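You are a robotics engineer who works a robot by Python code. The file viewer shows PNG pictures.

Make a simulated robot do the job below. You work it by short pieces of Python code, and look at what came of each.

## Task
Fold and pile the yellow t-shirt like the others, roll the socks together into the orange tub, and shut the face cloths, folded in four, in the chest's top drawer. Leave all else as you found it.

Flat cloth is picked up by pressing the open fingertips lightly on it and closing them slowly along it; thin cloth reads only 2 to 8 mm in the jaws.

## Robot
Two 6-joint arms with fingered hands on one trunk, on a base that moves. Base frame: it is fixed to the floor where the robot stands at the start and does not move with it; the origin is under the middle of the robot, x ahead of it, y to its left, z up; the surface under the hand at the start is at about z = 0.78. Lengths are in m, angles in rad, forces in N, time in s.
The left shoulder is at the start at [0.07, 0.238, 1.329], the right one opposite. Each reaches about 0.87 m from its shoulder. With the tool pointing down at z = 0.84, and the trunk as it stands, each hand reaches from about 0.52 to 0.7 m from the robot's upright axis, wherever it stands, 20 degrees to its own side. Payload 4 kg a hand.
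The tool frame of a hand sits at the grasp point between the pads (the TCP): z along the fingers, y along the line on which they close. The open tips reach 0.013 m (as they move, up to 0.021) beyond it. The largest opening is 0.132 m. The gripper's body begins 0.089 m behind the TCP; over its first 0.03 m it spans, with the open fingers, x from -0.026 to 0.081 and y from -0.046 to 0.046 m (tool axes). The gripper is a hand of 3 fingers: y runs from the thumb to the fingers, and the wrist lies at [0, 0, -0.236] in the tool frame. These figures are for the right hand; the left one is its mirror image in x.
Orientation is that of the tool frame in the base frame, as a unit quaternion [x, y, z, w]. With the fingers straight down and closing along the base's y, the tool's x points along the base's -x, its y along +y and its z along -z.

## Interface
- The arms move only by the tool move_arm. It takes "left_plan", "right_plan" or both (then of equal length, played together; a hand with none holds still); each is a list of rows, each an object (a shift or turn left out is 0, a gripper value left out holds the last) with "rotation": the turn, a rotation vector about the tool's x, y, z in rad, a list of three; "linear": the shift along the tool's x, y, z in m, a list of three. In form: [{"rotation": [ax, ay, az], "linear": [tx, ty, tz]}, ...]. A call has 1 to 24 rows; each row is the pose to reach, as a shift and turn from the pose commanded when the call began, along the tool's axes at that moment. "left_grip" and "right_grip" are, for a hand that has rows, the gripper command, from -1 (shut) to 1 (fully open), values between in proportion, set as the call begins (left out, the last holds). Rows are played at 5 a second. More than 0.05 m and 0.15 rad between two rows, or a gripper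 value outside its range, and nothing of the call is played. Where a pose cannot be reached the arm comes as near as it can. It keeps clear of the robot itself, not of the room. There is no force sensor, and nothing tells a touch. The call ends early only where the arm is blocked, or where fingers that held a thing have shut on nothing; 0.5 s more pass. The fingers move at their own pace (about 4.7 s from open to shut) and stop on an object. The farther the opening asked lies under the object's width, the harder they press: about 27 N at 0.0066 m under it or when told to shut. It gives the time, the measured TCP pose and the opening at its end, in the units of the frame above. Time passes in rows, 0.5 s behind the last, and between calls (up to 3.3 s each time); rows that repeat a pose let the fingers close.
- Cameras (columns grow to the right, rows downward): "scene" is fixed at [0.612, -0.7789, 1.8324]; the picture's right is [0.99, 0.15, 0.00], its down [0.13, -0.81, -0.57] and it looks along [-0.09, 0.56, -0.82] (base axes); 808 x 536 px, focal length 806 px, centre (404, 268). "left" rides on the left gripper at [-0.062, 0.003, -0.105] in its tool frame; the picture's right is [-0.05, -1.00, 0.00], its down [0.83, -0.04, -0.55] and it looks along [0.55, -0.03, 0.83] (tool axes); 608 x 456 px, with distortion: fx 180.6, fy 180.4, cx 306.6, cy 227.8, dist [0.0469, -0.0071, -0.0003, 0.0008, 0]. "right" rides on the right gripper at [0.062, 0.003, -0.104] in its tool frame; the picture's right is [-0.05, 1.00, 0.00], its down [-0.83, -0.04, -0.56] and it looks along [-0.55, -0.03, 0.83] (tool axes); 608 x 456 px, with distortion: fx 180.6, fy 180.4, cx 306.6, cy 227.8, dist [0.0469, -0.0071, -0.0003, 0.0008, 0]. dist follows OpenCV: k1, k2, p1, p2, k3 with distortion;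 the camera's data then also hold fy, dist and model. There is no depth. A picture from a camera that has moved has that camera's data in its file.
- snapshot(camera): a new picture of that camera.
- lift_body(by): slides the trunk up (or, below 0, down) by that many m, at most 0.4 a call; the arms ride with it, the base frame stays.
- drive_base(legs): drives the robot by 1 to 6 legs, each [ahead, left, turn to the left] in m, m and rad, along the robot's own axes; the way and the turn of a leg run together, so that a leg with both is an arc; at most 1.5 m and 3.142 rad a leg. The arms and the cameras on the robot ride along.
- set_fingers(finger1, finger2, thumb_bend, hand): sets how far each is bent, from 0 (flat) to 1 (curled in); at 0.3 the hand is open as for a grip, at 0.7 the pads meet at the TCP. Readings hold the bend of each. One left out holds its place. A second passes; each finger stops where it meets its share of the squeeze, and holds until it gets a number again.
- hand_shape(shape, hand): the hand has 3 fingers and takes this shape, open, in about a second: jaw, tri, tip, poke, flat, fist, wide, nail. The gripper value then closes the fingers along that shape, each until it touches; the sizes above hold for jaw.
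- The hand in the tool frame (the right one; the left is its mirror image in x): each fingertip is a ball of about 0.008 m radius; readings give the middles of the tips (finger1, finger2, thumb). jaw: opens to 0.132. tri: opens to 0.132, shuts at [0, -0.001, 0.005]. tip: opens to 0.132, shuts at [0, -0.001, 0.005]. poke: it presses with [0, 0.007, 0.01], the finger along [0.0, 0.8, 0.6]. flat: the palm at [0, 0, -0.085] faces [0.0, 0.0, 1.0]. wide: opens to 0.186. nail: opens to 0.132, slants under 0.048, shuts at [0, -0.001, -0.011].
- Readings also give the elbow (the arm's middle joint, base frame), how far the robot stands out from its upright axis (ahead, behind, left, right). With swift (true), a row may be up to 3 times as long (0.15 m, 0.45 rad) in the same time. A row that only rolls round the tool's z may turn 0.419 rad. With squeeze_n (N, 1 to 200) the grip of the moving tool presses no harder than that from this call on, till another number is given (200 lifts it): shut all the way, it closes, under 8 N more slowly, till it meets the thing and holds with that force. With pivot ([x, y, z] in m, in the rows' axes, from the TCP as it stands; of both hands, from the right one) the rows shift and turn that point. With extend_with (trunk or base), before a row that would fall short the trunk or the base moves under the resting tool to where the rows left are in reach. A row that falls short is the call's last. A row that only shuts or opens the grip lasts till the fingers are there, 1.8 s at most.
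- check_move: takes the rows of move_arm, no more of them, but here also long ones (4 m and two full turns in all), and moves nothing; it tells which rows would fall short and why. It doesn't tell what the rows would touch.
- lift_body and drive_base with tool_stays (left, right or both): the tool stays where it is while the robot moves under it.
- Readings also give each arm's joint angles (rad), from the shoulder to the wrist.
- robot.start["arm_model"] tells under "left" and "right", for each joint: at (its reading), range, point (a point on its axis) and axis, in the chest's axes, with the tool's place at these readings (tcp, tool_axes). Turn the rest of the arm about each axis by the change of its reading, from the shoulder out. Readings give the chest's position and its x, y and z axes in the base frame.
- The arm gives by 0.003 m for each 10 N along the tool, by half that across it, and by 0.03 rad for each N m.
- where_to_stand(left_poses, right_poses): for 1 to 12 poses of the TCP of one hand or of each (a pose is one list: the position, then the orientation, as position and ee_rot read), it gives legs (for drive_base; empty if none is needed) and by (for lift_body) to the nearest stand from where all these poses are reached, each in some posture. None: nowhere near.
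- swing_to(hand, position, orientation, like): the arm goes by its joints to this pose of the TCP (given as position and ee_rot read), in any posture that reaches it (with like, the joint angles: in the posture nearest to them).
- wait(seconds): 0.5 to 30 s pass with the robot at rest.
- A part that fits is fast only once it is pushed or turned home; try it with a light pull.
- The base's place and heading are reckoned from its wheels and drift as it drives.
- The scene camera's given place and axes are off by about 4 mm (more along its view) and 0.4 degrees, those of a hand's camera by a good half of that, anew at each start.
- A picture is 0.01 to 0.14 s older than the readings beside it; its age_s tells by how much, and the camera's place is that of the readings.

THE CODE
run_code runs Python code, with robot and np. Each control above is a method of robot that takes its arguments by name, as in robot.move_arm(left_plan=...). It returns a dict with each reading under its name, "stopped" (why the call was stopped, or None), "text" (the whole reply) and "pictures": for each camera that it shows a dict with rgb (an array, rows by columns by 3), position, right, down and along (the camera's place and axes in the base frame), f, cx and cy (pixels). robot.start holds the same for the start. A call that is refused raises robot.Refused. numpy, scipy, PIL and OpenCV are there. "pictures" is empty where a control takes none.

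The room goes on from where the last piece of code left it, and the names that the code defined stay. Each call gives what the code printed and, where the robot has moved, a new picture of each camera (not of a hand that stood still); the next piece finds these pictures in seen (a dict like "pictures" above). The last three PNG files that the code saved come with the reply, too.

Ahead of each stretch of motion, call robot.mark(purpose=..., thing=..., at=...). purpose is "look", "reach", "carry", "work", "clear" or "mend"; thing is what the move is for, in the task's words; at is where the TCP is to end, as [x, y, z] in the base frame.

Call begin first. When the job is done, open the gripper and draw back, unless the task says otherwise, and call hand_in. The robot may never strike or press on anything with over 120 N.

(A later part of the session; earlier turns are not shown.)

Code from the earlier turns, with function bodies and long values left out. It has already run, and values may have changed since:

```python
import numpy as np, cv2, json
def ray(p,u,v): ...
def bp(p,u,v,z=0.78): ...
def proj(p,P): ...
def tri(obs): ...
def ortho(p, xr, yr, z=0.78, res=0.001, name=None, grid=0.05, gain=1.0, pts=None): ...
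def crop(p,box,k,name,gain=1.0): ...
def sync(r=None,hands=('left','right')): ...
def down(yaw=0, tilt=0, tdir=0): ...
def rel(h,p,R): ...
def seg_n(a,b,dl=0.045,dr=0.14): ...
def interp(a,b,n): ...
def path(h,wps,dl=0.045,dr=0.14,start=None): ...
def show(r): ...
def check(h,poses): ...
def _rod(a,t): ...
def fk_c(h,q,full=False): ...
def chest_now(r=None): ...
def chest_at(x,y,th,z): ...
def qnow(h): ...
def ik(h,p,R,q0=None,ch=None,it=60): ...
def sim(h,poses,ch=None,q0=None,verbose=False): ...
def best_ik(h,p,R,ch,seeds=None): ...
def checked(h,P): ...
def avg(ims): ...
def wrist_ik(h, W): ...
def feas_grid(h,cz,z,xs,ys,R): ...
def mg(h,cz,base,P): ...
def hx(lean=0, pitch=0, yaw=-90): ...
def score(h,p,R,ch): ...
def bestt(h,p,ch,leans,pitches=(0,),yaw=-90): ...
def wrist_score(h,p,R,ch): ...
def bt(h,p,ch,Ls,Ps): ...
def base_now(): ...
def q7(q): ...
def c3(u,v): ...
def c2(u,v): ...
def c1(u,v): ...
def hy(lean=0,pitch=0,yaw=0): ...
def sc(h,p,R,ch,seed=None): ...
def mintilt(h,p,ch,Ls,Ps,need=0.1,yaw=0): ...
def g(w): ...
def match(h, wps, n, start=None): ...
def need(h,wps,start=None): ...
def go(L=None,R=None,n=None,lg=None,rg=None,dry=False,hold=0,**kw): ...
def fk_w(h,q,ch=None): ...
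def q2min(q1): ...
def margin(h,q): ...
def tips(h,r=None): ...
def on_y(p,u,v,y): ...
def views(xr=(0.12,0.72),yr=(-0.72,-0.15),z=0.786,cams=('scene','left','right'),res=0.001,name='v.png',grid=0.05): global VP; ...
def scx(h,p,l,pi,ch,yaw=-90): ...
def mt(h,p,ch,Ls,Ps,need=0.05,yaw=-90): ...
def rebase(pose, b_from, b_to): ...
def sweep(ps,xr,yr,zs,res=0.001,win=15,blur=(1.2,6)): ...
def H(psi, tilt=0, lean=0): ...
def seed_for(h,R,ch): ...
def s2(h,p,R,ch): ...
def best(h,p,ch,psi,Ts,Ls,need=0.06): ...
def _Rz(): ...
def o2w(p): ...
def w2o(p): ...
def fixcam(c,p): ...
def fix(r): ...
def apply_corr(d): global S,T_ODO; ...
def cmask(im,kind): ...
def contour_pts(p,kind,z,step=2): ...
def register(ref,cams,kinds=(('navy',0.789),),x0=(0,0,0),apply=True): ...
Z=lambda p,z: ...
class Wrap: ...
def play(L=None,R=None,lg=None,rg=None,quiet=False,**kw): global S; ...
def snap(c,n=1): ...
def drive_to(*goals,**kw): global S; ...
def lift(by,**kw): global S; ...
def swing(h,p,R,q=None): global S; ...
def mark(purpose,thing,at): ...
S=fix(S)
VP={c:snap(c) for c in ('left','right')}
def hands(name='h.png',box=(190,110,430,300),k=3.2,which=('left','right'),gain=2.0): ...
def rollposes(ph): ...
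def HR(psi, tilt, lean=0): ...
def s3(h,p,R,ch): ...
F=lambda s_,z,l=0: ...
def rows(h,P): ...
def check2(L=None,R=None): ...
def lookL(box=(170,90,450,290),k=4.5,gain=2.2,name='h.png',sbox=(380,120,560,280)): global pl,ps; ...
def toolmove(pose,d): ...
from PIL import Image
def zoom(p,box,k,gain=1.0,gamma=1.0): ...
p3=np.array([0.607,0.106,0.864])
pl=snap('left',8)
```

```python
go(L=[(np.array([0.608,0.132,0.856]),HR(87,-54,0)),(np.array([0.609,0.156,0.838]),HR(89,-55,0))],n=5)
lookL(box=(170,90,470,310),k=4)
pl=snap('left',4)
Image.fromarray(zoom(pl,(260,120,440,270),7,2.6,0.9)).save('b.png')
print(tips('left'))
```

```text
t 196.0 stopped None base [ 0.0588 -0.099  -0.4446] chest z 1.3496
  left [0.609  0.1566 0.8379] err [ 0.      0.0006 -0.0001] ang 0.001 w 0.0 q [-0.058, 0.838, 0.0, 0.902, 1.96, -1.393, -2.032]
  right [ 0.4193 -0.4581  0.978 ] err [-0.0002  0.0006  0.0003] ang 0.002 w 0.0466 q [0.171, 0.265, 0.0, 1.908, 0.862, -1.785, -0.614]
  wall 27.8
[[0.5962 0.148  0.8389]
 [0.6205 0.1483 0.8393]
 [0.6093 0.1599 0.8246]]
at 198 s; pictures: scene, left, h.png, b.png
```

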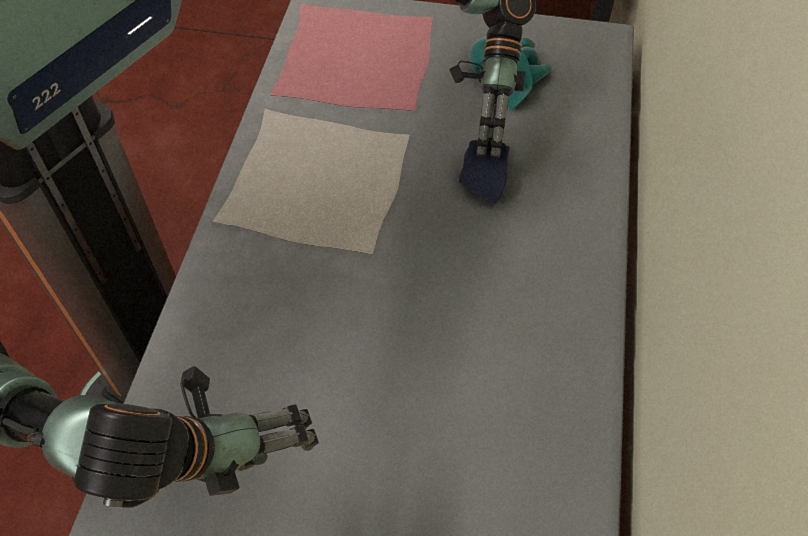

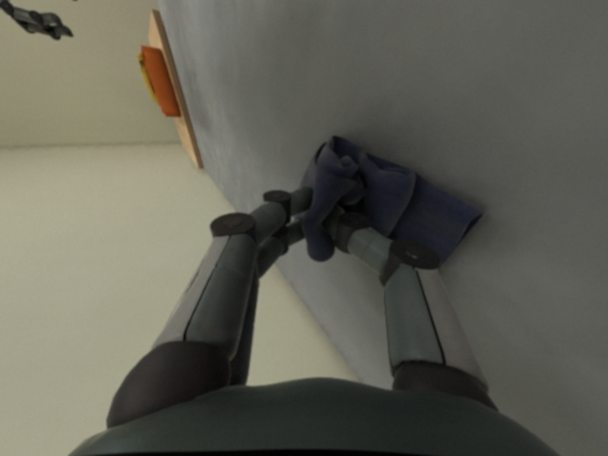

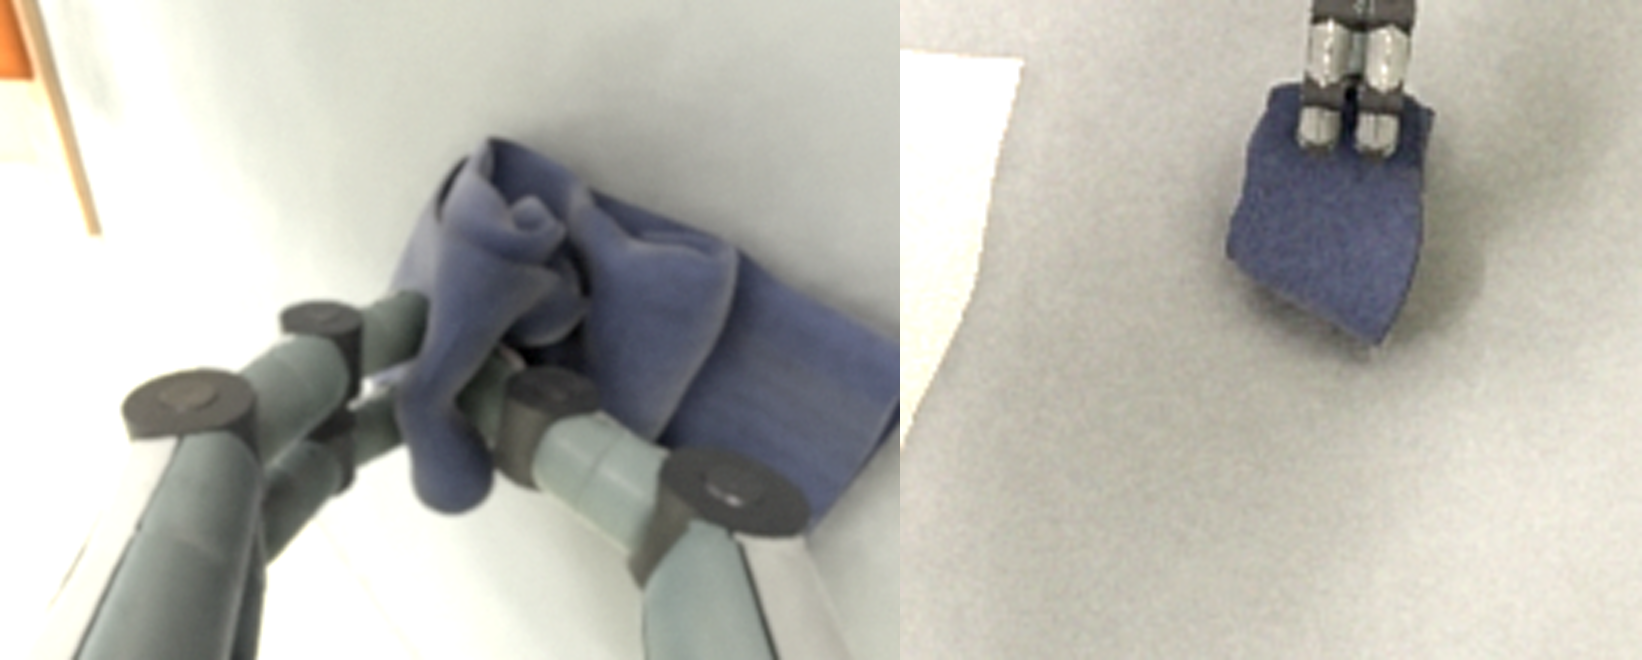

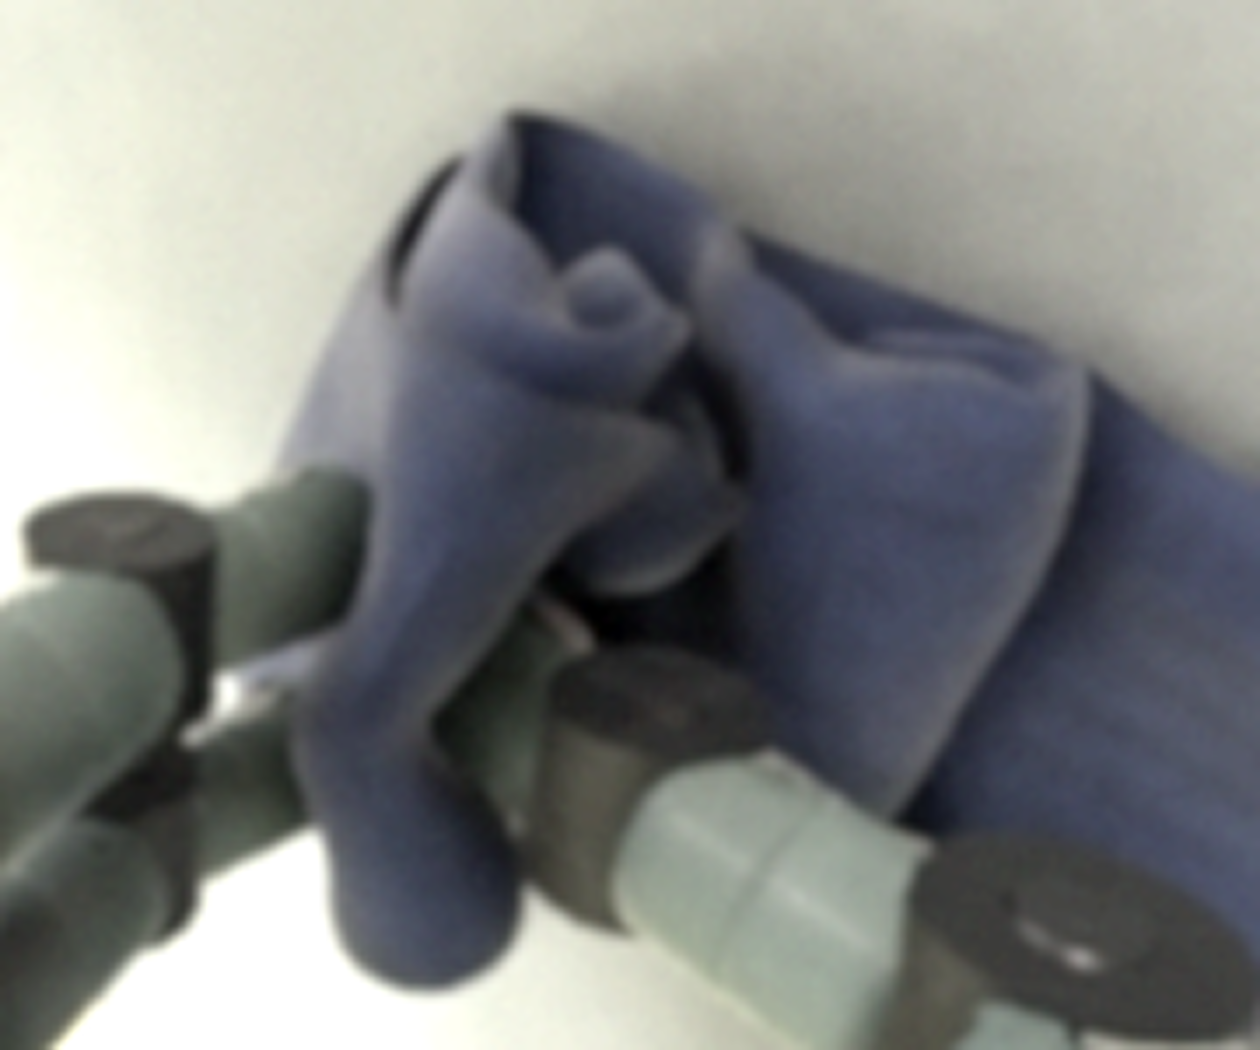

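```python
for nm,(u,v) in dict(Bc1=(416,174),Bc2=(387,238),Ac1=(482,212),ruck=(363,152),rear=(333,137),tuck=(365,191),Bfold=(357,166)).items():
    print(nm,[np.round(bp(pl,u,v,z),3).tolist() for z in (0.785,0.795,0.805,0.82)])
views((0.52,0.70),(0.03,0.25),z=0.79,cams=('scene','left'),res=0.0003,grid=0.02)
```

```text
Bc1 [[0.578, 0.192, 0.785], [0.575, 0.196, 0.795], [0.573, 0.2, 0.805], [0.569, 0.207, 0.82]]
Bc2 [[0.626, 0.188, 0.785], [0.62, 0.193, 0.795], [0.613, 0.198, 0.805], [0.603, 0.205, 0.82]]
Ac1 [[0.587, 0.226, 0.785], [0.584, 0.228, 0.795], [0.581, 0.229, 0.805], [0.575, 0.231, 0.82]]
ruck [[0.573, 0.151, 0.785], [0.571, 0.159, 0.795], [0.569, 0.167, 0.805], [0.565, 0.179, 0.82]]
rear [[0.567, 0.118, 0.785], [0.565, 0.128, 0.795], [0.564, 0.139, 0.805], [0.561, 0.155, 0.82]]
tuck [[0.599, 0.16, 0.785], [0.595, 0.167, 0.795], [0.59, 0.174, 0.805], [0.584, 0.185, 0.82]]
Bfold [[0.583, 0.148, 0.785], [0.58, 0.156, 0.795], [0.577, 0.164, 0.805], [0.573, 0.177, 0.82]]
at 202 s; pictures: v.png
```

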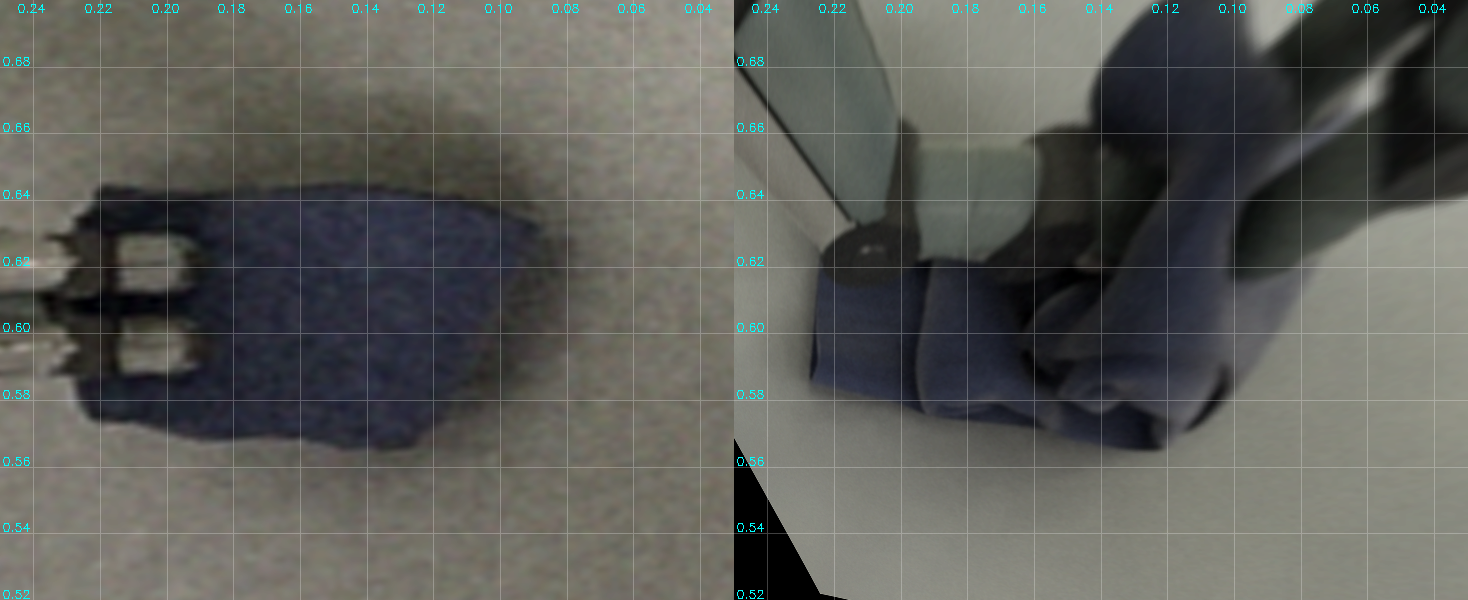

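```python
p5=np.array([0.607,0.142,0.817]); R5=HR(87,-36,0)
mark('work','socks',p5)
go(L=[(p5,R5)],n=4)
t5=tips('left'); print(t5)
lookL(box=(170,90,470,310),k=4,name='h1.png')
```

```text
t 203.3 stopped None base [ 0.0588 -0.099  -0.4446] chest z 1.3496
  left [0.6072 0.1426 0.8174] err [0.0002 0.0006 0.0004] ang 0.003 w 0.0 q [-0.159, 0.859, 0.0, 1.25, 1.599, -1.201, -1.686]
  right [ 0.4191 -0.4581  0.9781] err [-0.0004  0.0006  0.0004] ang 0.000 w 0.0466 q [0.171, 0.265, 0.0, 1.906, 0.862, -1.785, -0.614]
  wall 24.8
[[0.5942 0.1346 0.8155]
 [0.6185 0.1339 0.8161]
 [0.6083 0.152  0.8062]]
at 204 s; pictures: scene, left, h1.png
```

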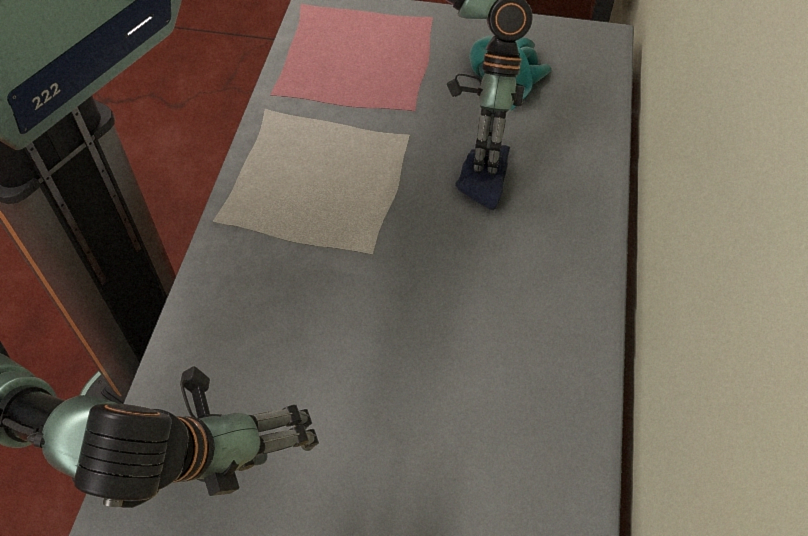

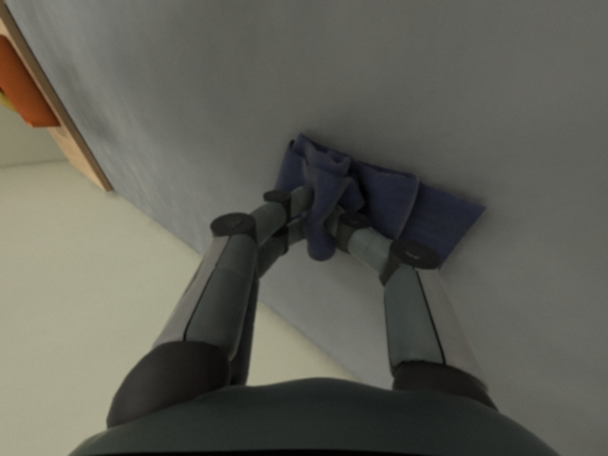

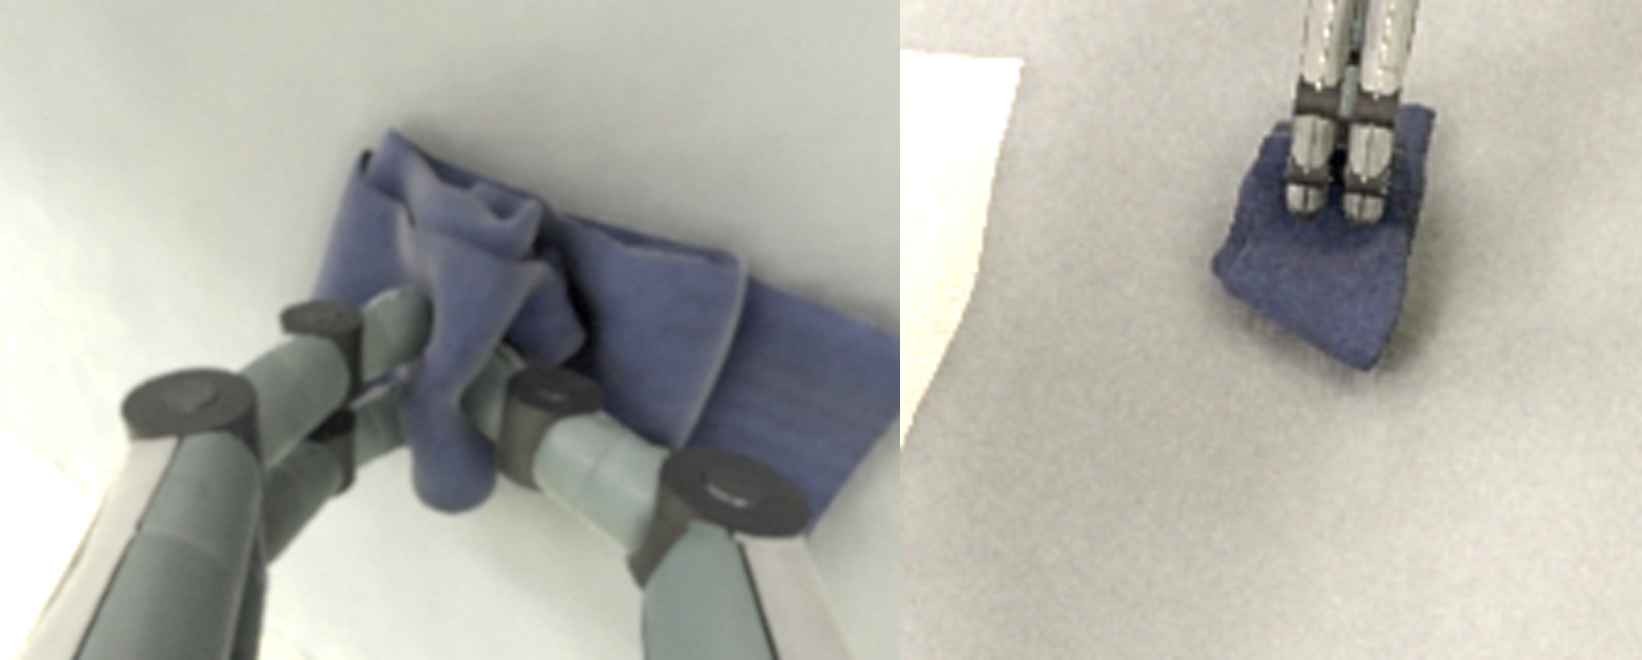

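```python
mark('clear','socks',[0.607,0.165,0.865])
go(L=[(np.array([0.607,0.1665,0.8225]),HR(87,-8,0))],n=8,lg=g(0.042))
lookL(box=(170,90,470,310),k=4,name='h1.png')
go(L=[(np.array([0.607,0.170,0.848]),HR(86,-4,0)),(np.array([0.606,0.160,0.868]),HR(82,8,0))],n=4,lg=g(0.06))
lookL(box=(170,90,470,310),k=4)
```

```text
t 205.6 stopped None base [ 0.0588 -0.099  -0.4446] chest z 1.3496
  left [0.6069 0.167  0.8224] err [-0.0001  0.0005 -0.0001] ang 0.003 w 0.0418 q [-0.175, 0.841, 0.0, 1.562, 0.972, -1.337, -1.213]
  right [ 0.4192 -0.4584  0.978 ] err [-0.0003  0.0003  0.0003] ang 0.000 w 0.0466 q [0.171, 0.265, 0.0, 1.908, 0.862, -1.785, -0.614]
  wall 25.8
t 207.0 stopped None base [ 0.0588 -0.099  -0.4446] chest z 1.3496
  left [0.6055 0.1601 0.8685] err [-0.0005  0.0001  0.0005] ang 0.005 w 0.0599 q [-0.098, 0.74, 0.0, 1.765, 0.607, -1.674, -1.145]
  right [ 0.4192 -0.4583  0.9781] err [-0.0003  0.0004  0.0004] ang 0.000 w 0.0466 q [0.171, 0.265, 0.0, 1.908, 0.862, -1.785, -0.614]
  wall 12.6
at 207 s; pictures: scene, left, h1.png, h.png
```

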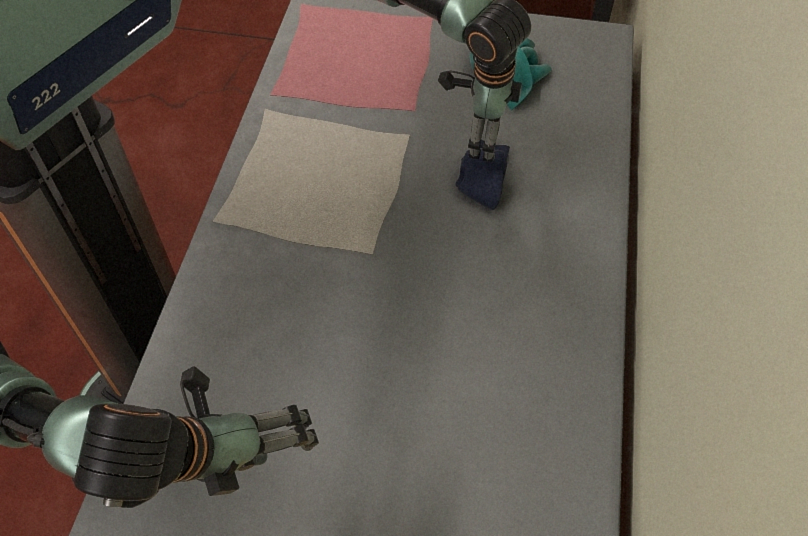

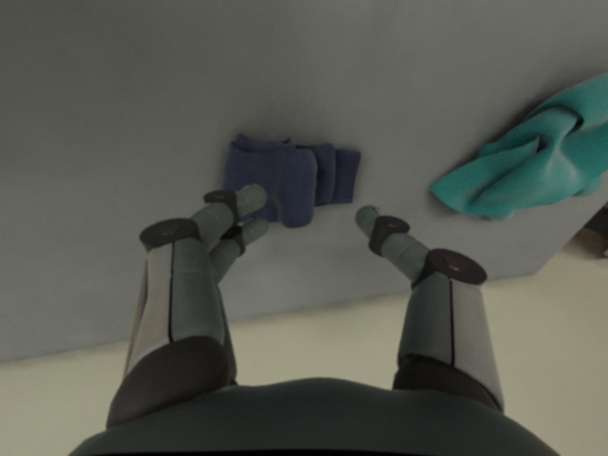

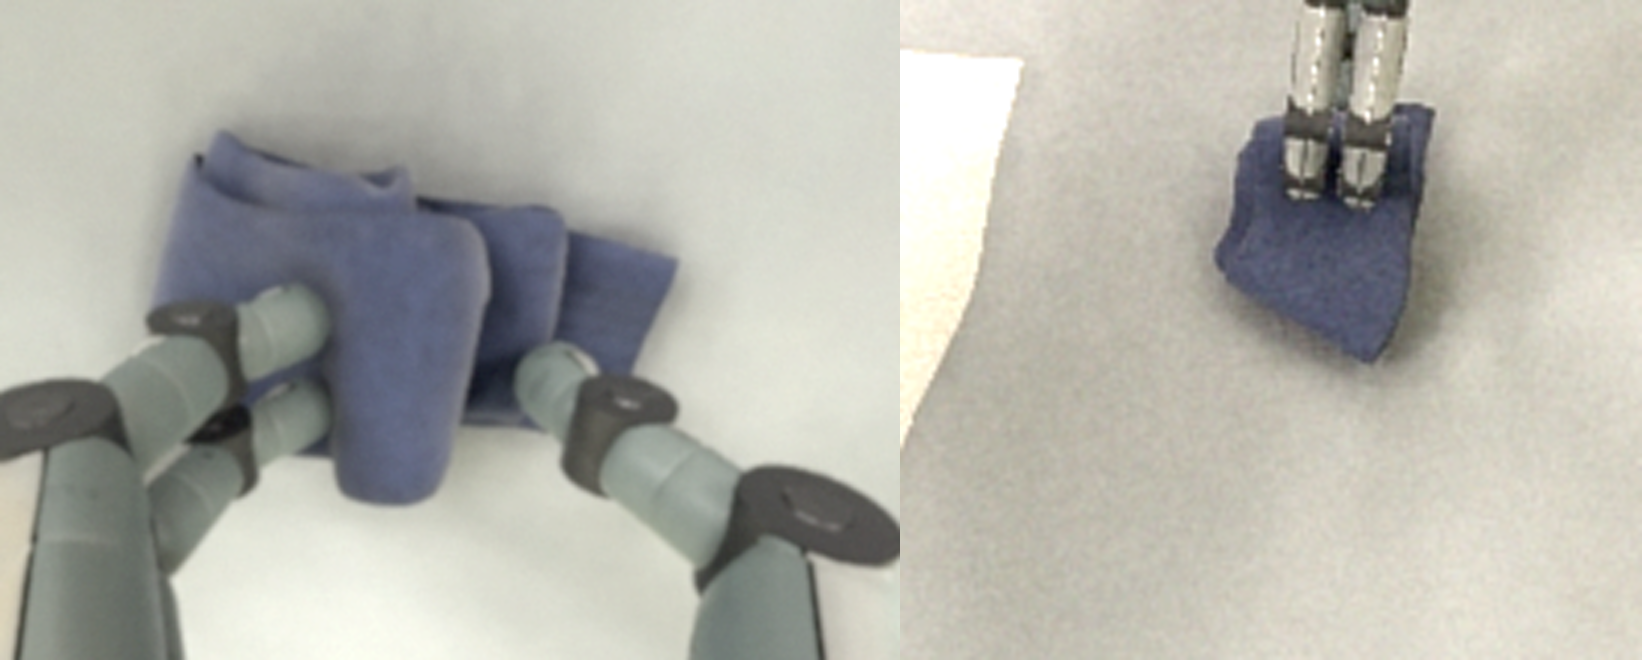

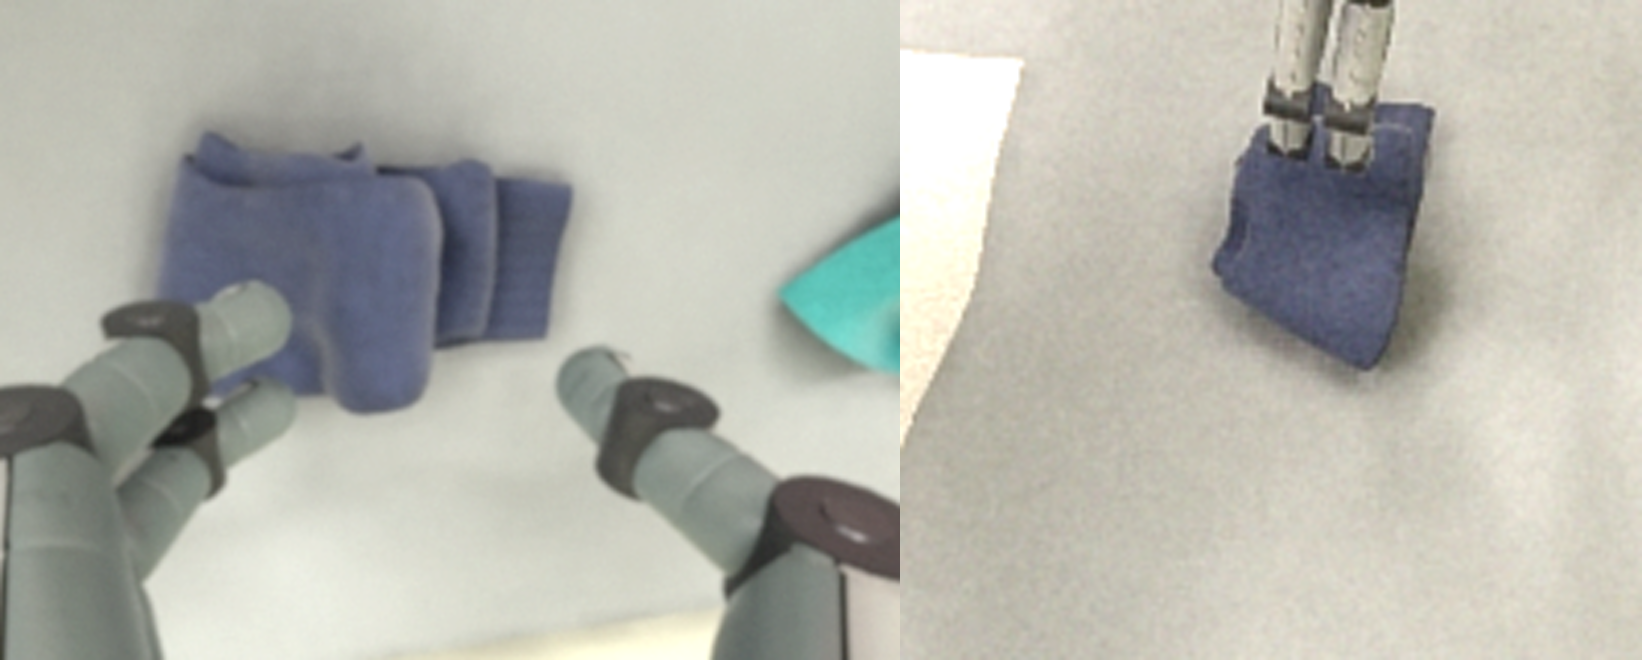

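```python
views((0.53,0.69),(0.05,0.25),z=0.80,cams=('scene','left'),res=0.00025,grid=0.02)
print(VP['left']['position'])
```

```text
[0.5418 0.1513 0.971 ]
at 207 s; pictures: v.png
```

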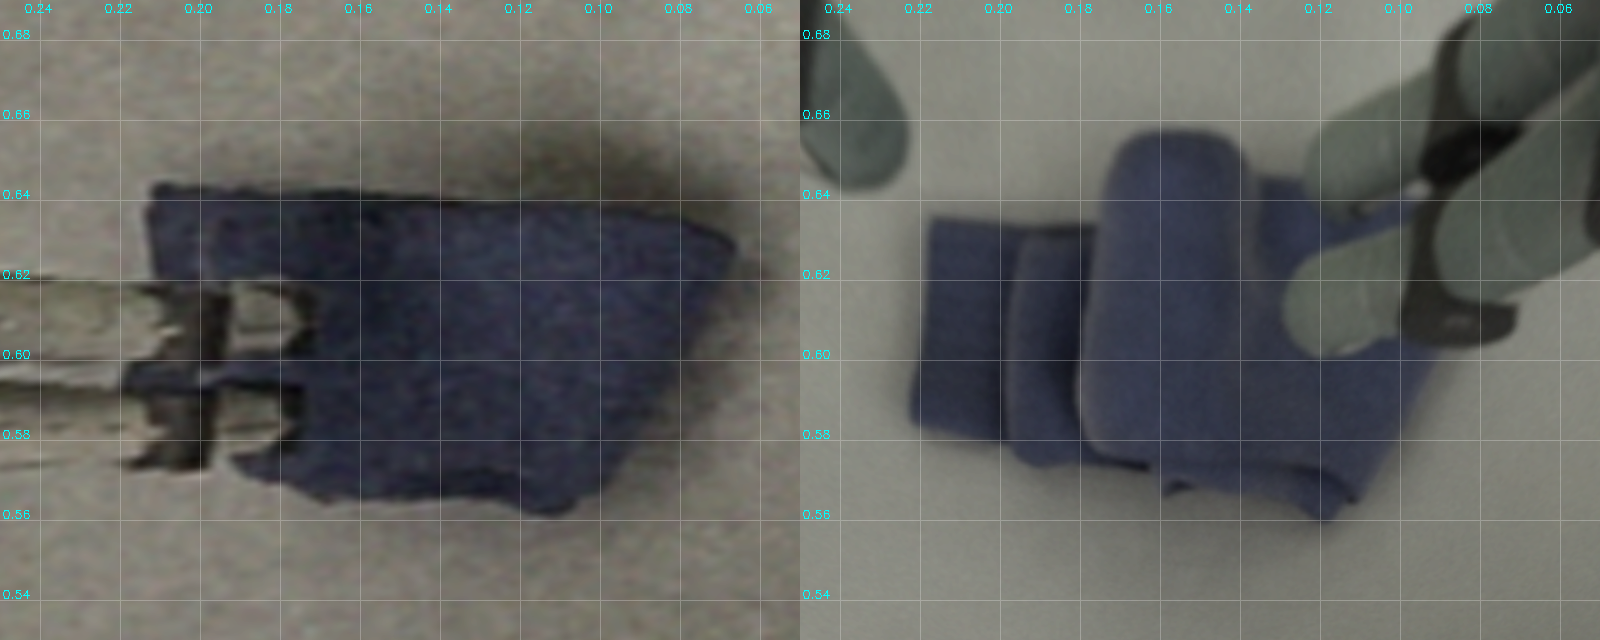

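```python
p00=robot.start['pictures']['scene']
im=ortho(p00,(0.42,0.84),(-0.12,0.32),z=0.785,res=0.0005,name='a.png',grid=0.02,gain=1.6)
```

```text
at 207 s; pictures: a.png
```

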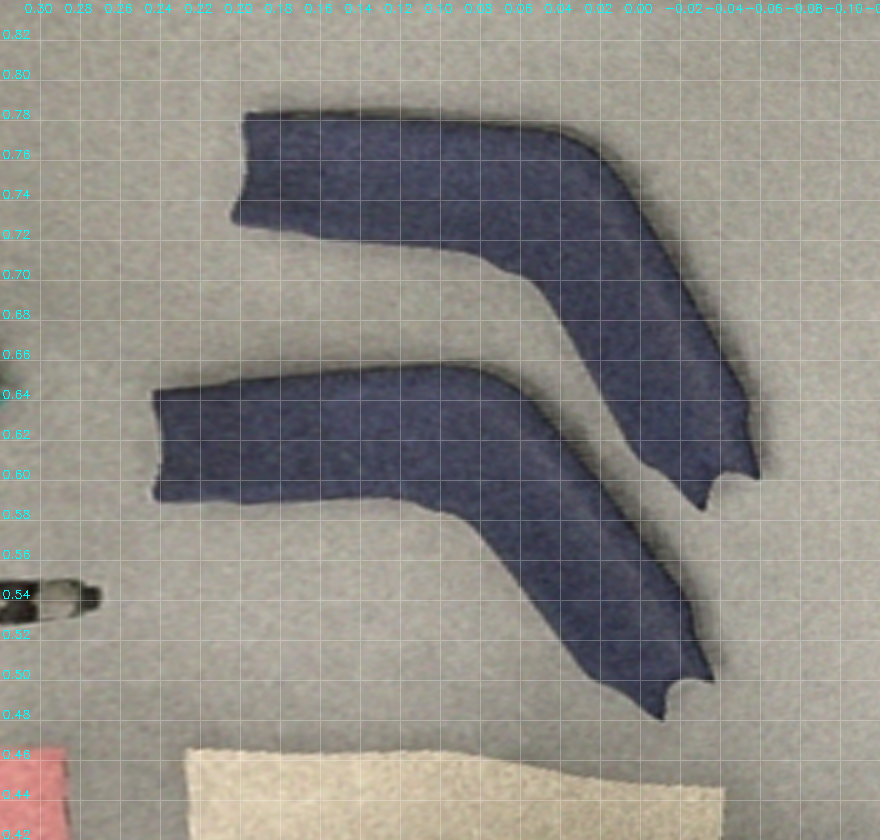

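```python
def tcp_from_thumb(th,R,w):   # TCP such that the thumb tip centre is at th, for opening w
    return np.array(th)-R.apply([0,-(w/2+0.0085),0.0045])
Ra=HR(88,-24,0)
pa=tcp_from_thumb([0.605,0.186,0.8045],Ra,0.046)
Rb=HR(88,-28,0)
pb=tcp_from_thumb([0.605,0.168,0.8035],Rb,0.003)
print(pa,pb)
mark('reach','socks',pa)
go(L=[(pa+[0,0.004,0.025],HR(86,-15,0)),(pa,Ra)],n=6,lg=g(0.046))
print(tips('left'))
lookL(box=(170,90,470,310),k=4)
```

```text
[0.6041 0.1591 0.8214] [0.6048 0.1613 0.8122]
t 208.6 stopped None base [ 0.0588 -0.099  -0.4446] chest z 1.3496
  left [0.6039 0.1598 0.8214] err [-0.0002  0.0007 -0.    ] ang 0.003 w 0.0459 q [-0.234, 0.918, 0.0, 1.429, 1.388, -1.162, -1.44]
  right [ 0.4193 -0.4582  0.9781] err [-0.0002  0.0005  0.0004] ang 0.002 w 0.0466 q [0.171, 0.265, 0.0, 1.906, 0.862, -1.785, -0.614]
  wall 8.4
[[0.5911 0.1296 0.8295]
 [0.6144 0.1284 0.8298]
 [0.6042 0.1867 0.8035]]
at 209 s; pictures: scene, left, h.png
```

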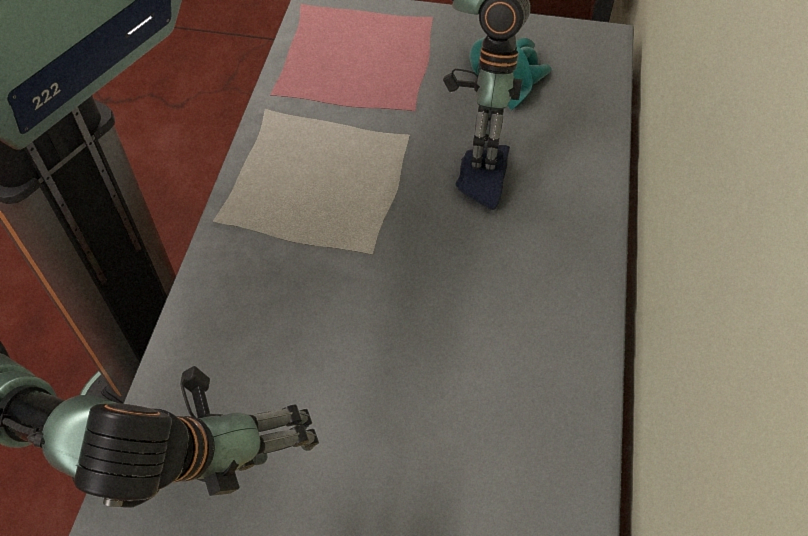

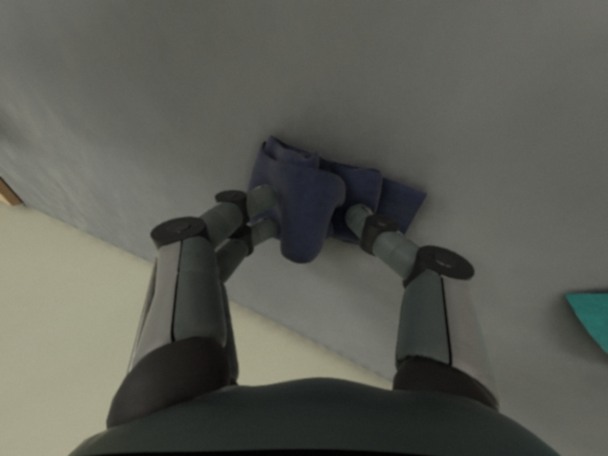

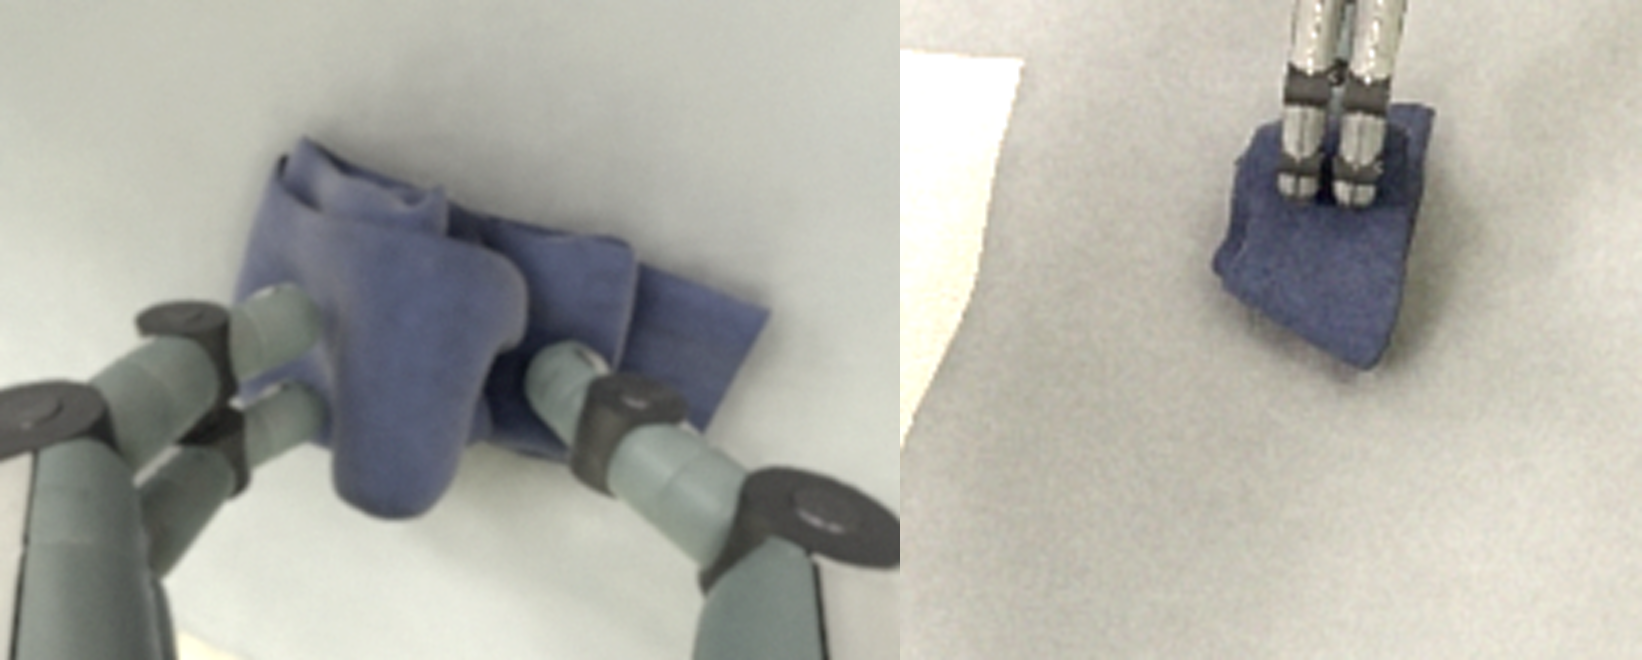

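```python
pb=tcp_from_thumb([0.605,0.165,0.8035],Rb,0.003)
mark('work','socks',pb)
go(L=[(pb,Rb)],n=7,lg=-1,hold=2)
print(tips('left'))
lookL(box=(170,90,470,310),k=4,name='h1.png')
go(L=[(np.array([0.604,0.145,0.838]),HR(86,-32,0)),(np.array([0.601,0.098,0.848]),HR(78,-42,0))],n=6)
print(tips('left'))
lookL(box=(170,90,470,310),k=4)
```

```text
t 210.8 stopped None base [ 0.0588 -0.099  -0.4446] chest z 1.3496
  left [0.6044 0.1585 0.8127] err [-0.0004  0.0002  0.0005] ang 0.003 w 0.0 q [-0.206, 0.888, 0.0, 1.344, 1.459, -1.164, -1.545]
  right [ 0.4191 -0.4581  0.9781] err [-0.0004  0.0006  0.0004] ang 0.000 w 0.0466 q [0.171, 0.265, 0.0, 1.906, 0.862, -1.785, -0.614]
  wall 31.1
[[0.592  0.1447 0.8126]
 [0.616  0.1446 0.812 ]
 [0.605  0.165  0.8027]]
t 212.8 stopped None base [ 0.0588 -0.099  -0.4446] chest z 1.3496
  left [0.6003 0.0984 0.8478] err [-0.0007  0.0004 -0.0002] ang 0.002 w 0.0 q [-0.079, 0.82, 0.0, 1.274, 1.616, -1.36, -1.754]
  right [ 0.4194 -0.4583  0.978 ] err [-0.0001  0.0004  0.0003] ang 0.000 w 0.0466 q [0.171, 0.265, 0.0, 1.908, 0.862, -1.785, -0.614]
  wall 32.9
[[0.5862 0.0913 0.847 ]
 [0.6109 0.0868 0.8474]
 [0.6017 0.1047 0.8348]]
at 214 s; pictures: scene, left, h1.png, h.png
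```

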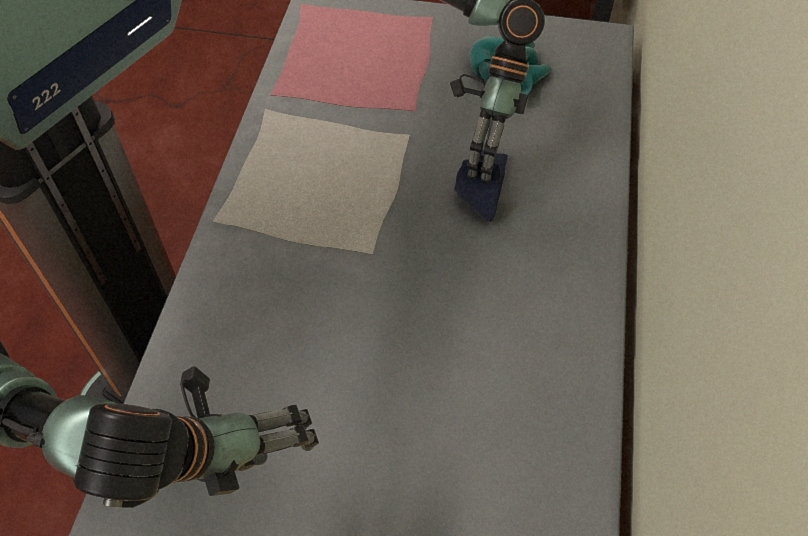

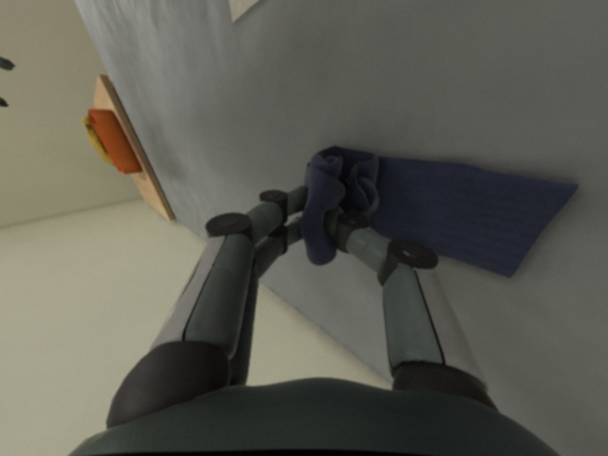

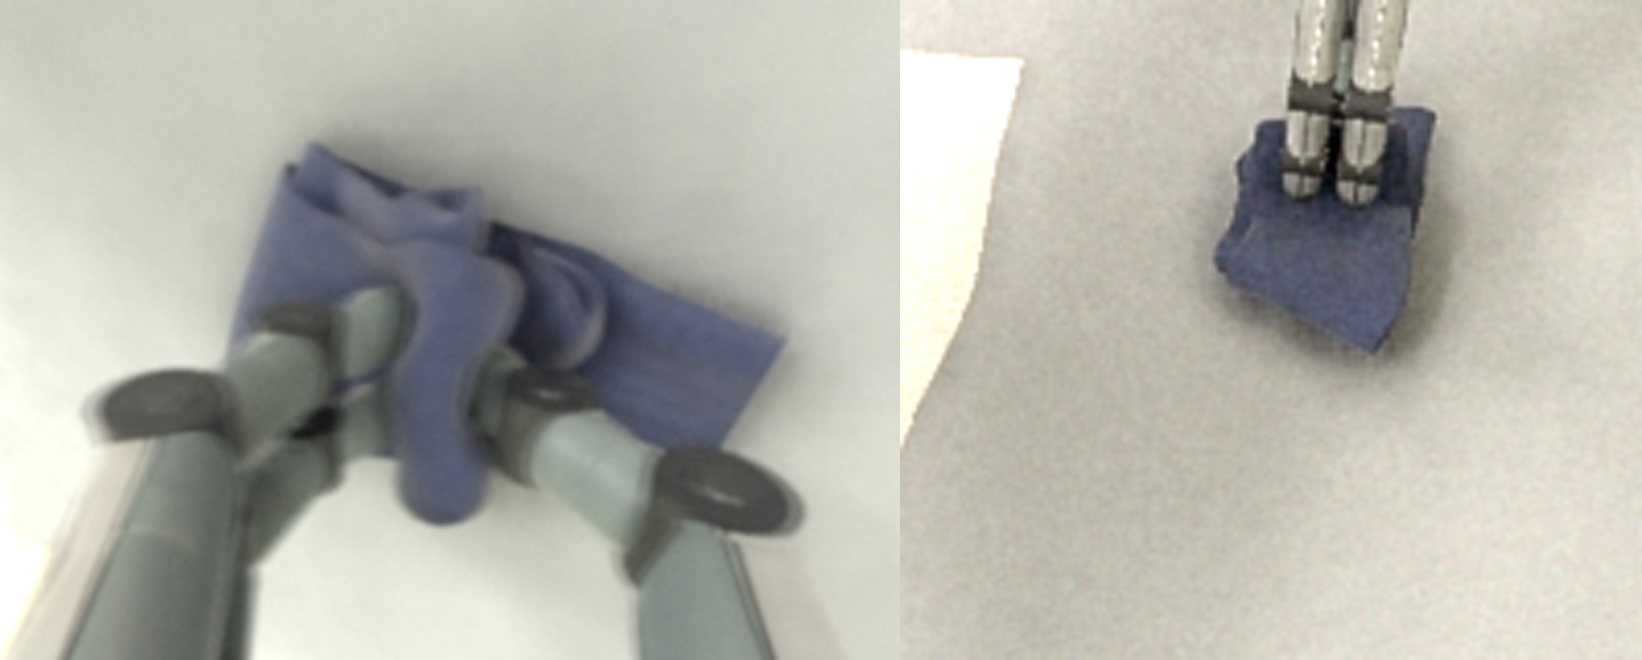

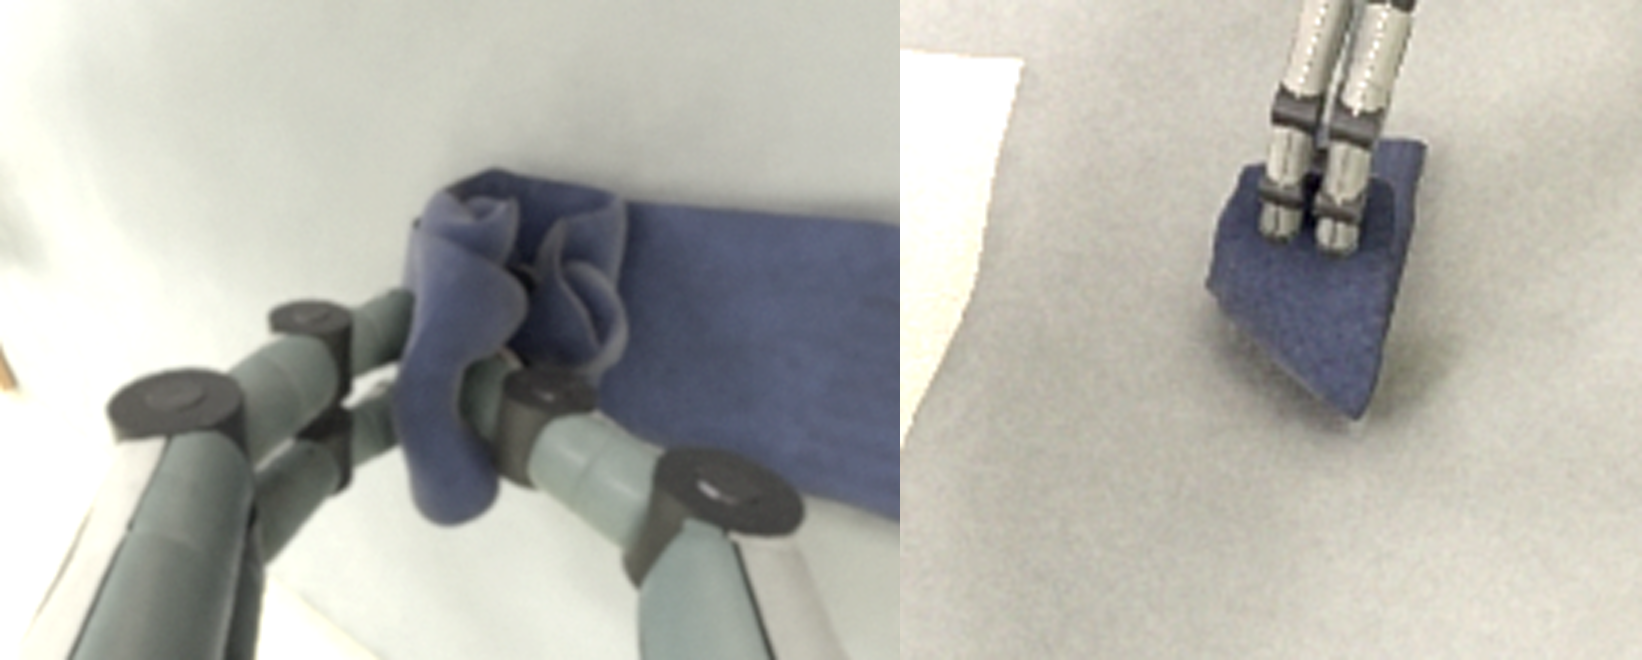

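```python
pl=snap('left',6)
Image.fromarray(zoom(pl,(280,125,430,275),7,2.8,0.9)).save('b.png')
for nm,(u,v) in dict(Ac1=(577,186),Ac2=(511,276),Bfold1=(378,157),Bfold2=(371,215),rear=(335,146)).items():
    print(nm,[np.round(bp(pl,u,v,z),3).tolist() for z in (0.785,0.795,0.805,0.82)])
views((0.53,0.69),(0.02,0.22),z=0.79,cams=('scene','left'),res=0.00025,grid=0.02)
print(tips('left'),S['left_bend'])
```

```text
Ac1 [[0.586, 0.207, 0.785], [0.584, 0.205, 0.795], [0.582, 0.203, 0.805], [0.578, 0.2, 0.82]]
Ac2 [[0.64, 0.202, 0.785], [0.634, 0.2, 0.795], [0.628, 0.199, 0.805], [0.619, 0.196, 0.82]]
Bfold1 [[0.571, 0.119, 0.785], [0.57, 0.123, 0.795], [0.568, 0.127, 0.805], [0.567, 0.133, 0.82]]
Bfold2 [[0.618, 0.116, 0.785], [0.613, 0.12, 0.795], [0.609, 0.125, 0.805], [0.602, 0.131, 0.82]]
rear [[0.561, 0.081, 0.785], [0.561, 0.088, 0.795], [0.56, 0.095, 0.805], [0.559, 0.105, 0.82]]
[[0.5862 0.0913 0.847 ]
 [0.6109 0.0868 0.8474]
 [0.6017 0.1047 0.8348]] [0.7, 0.7, 0.68]
at 219 s; pictures: b.png, v.png
```

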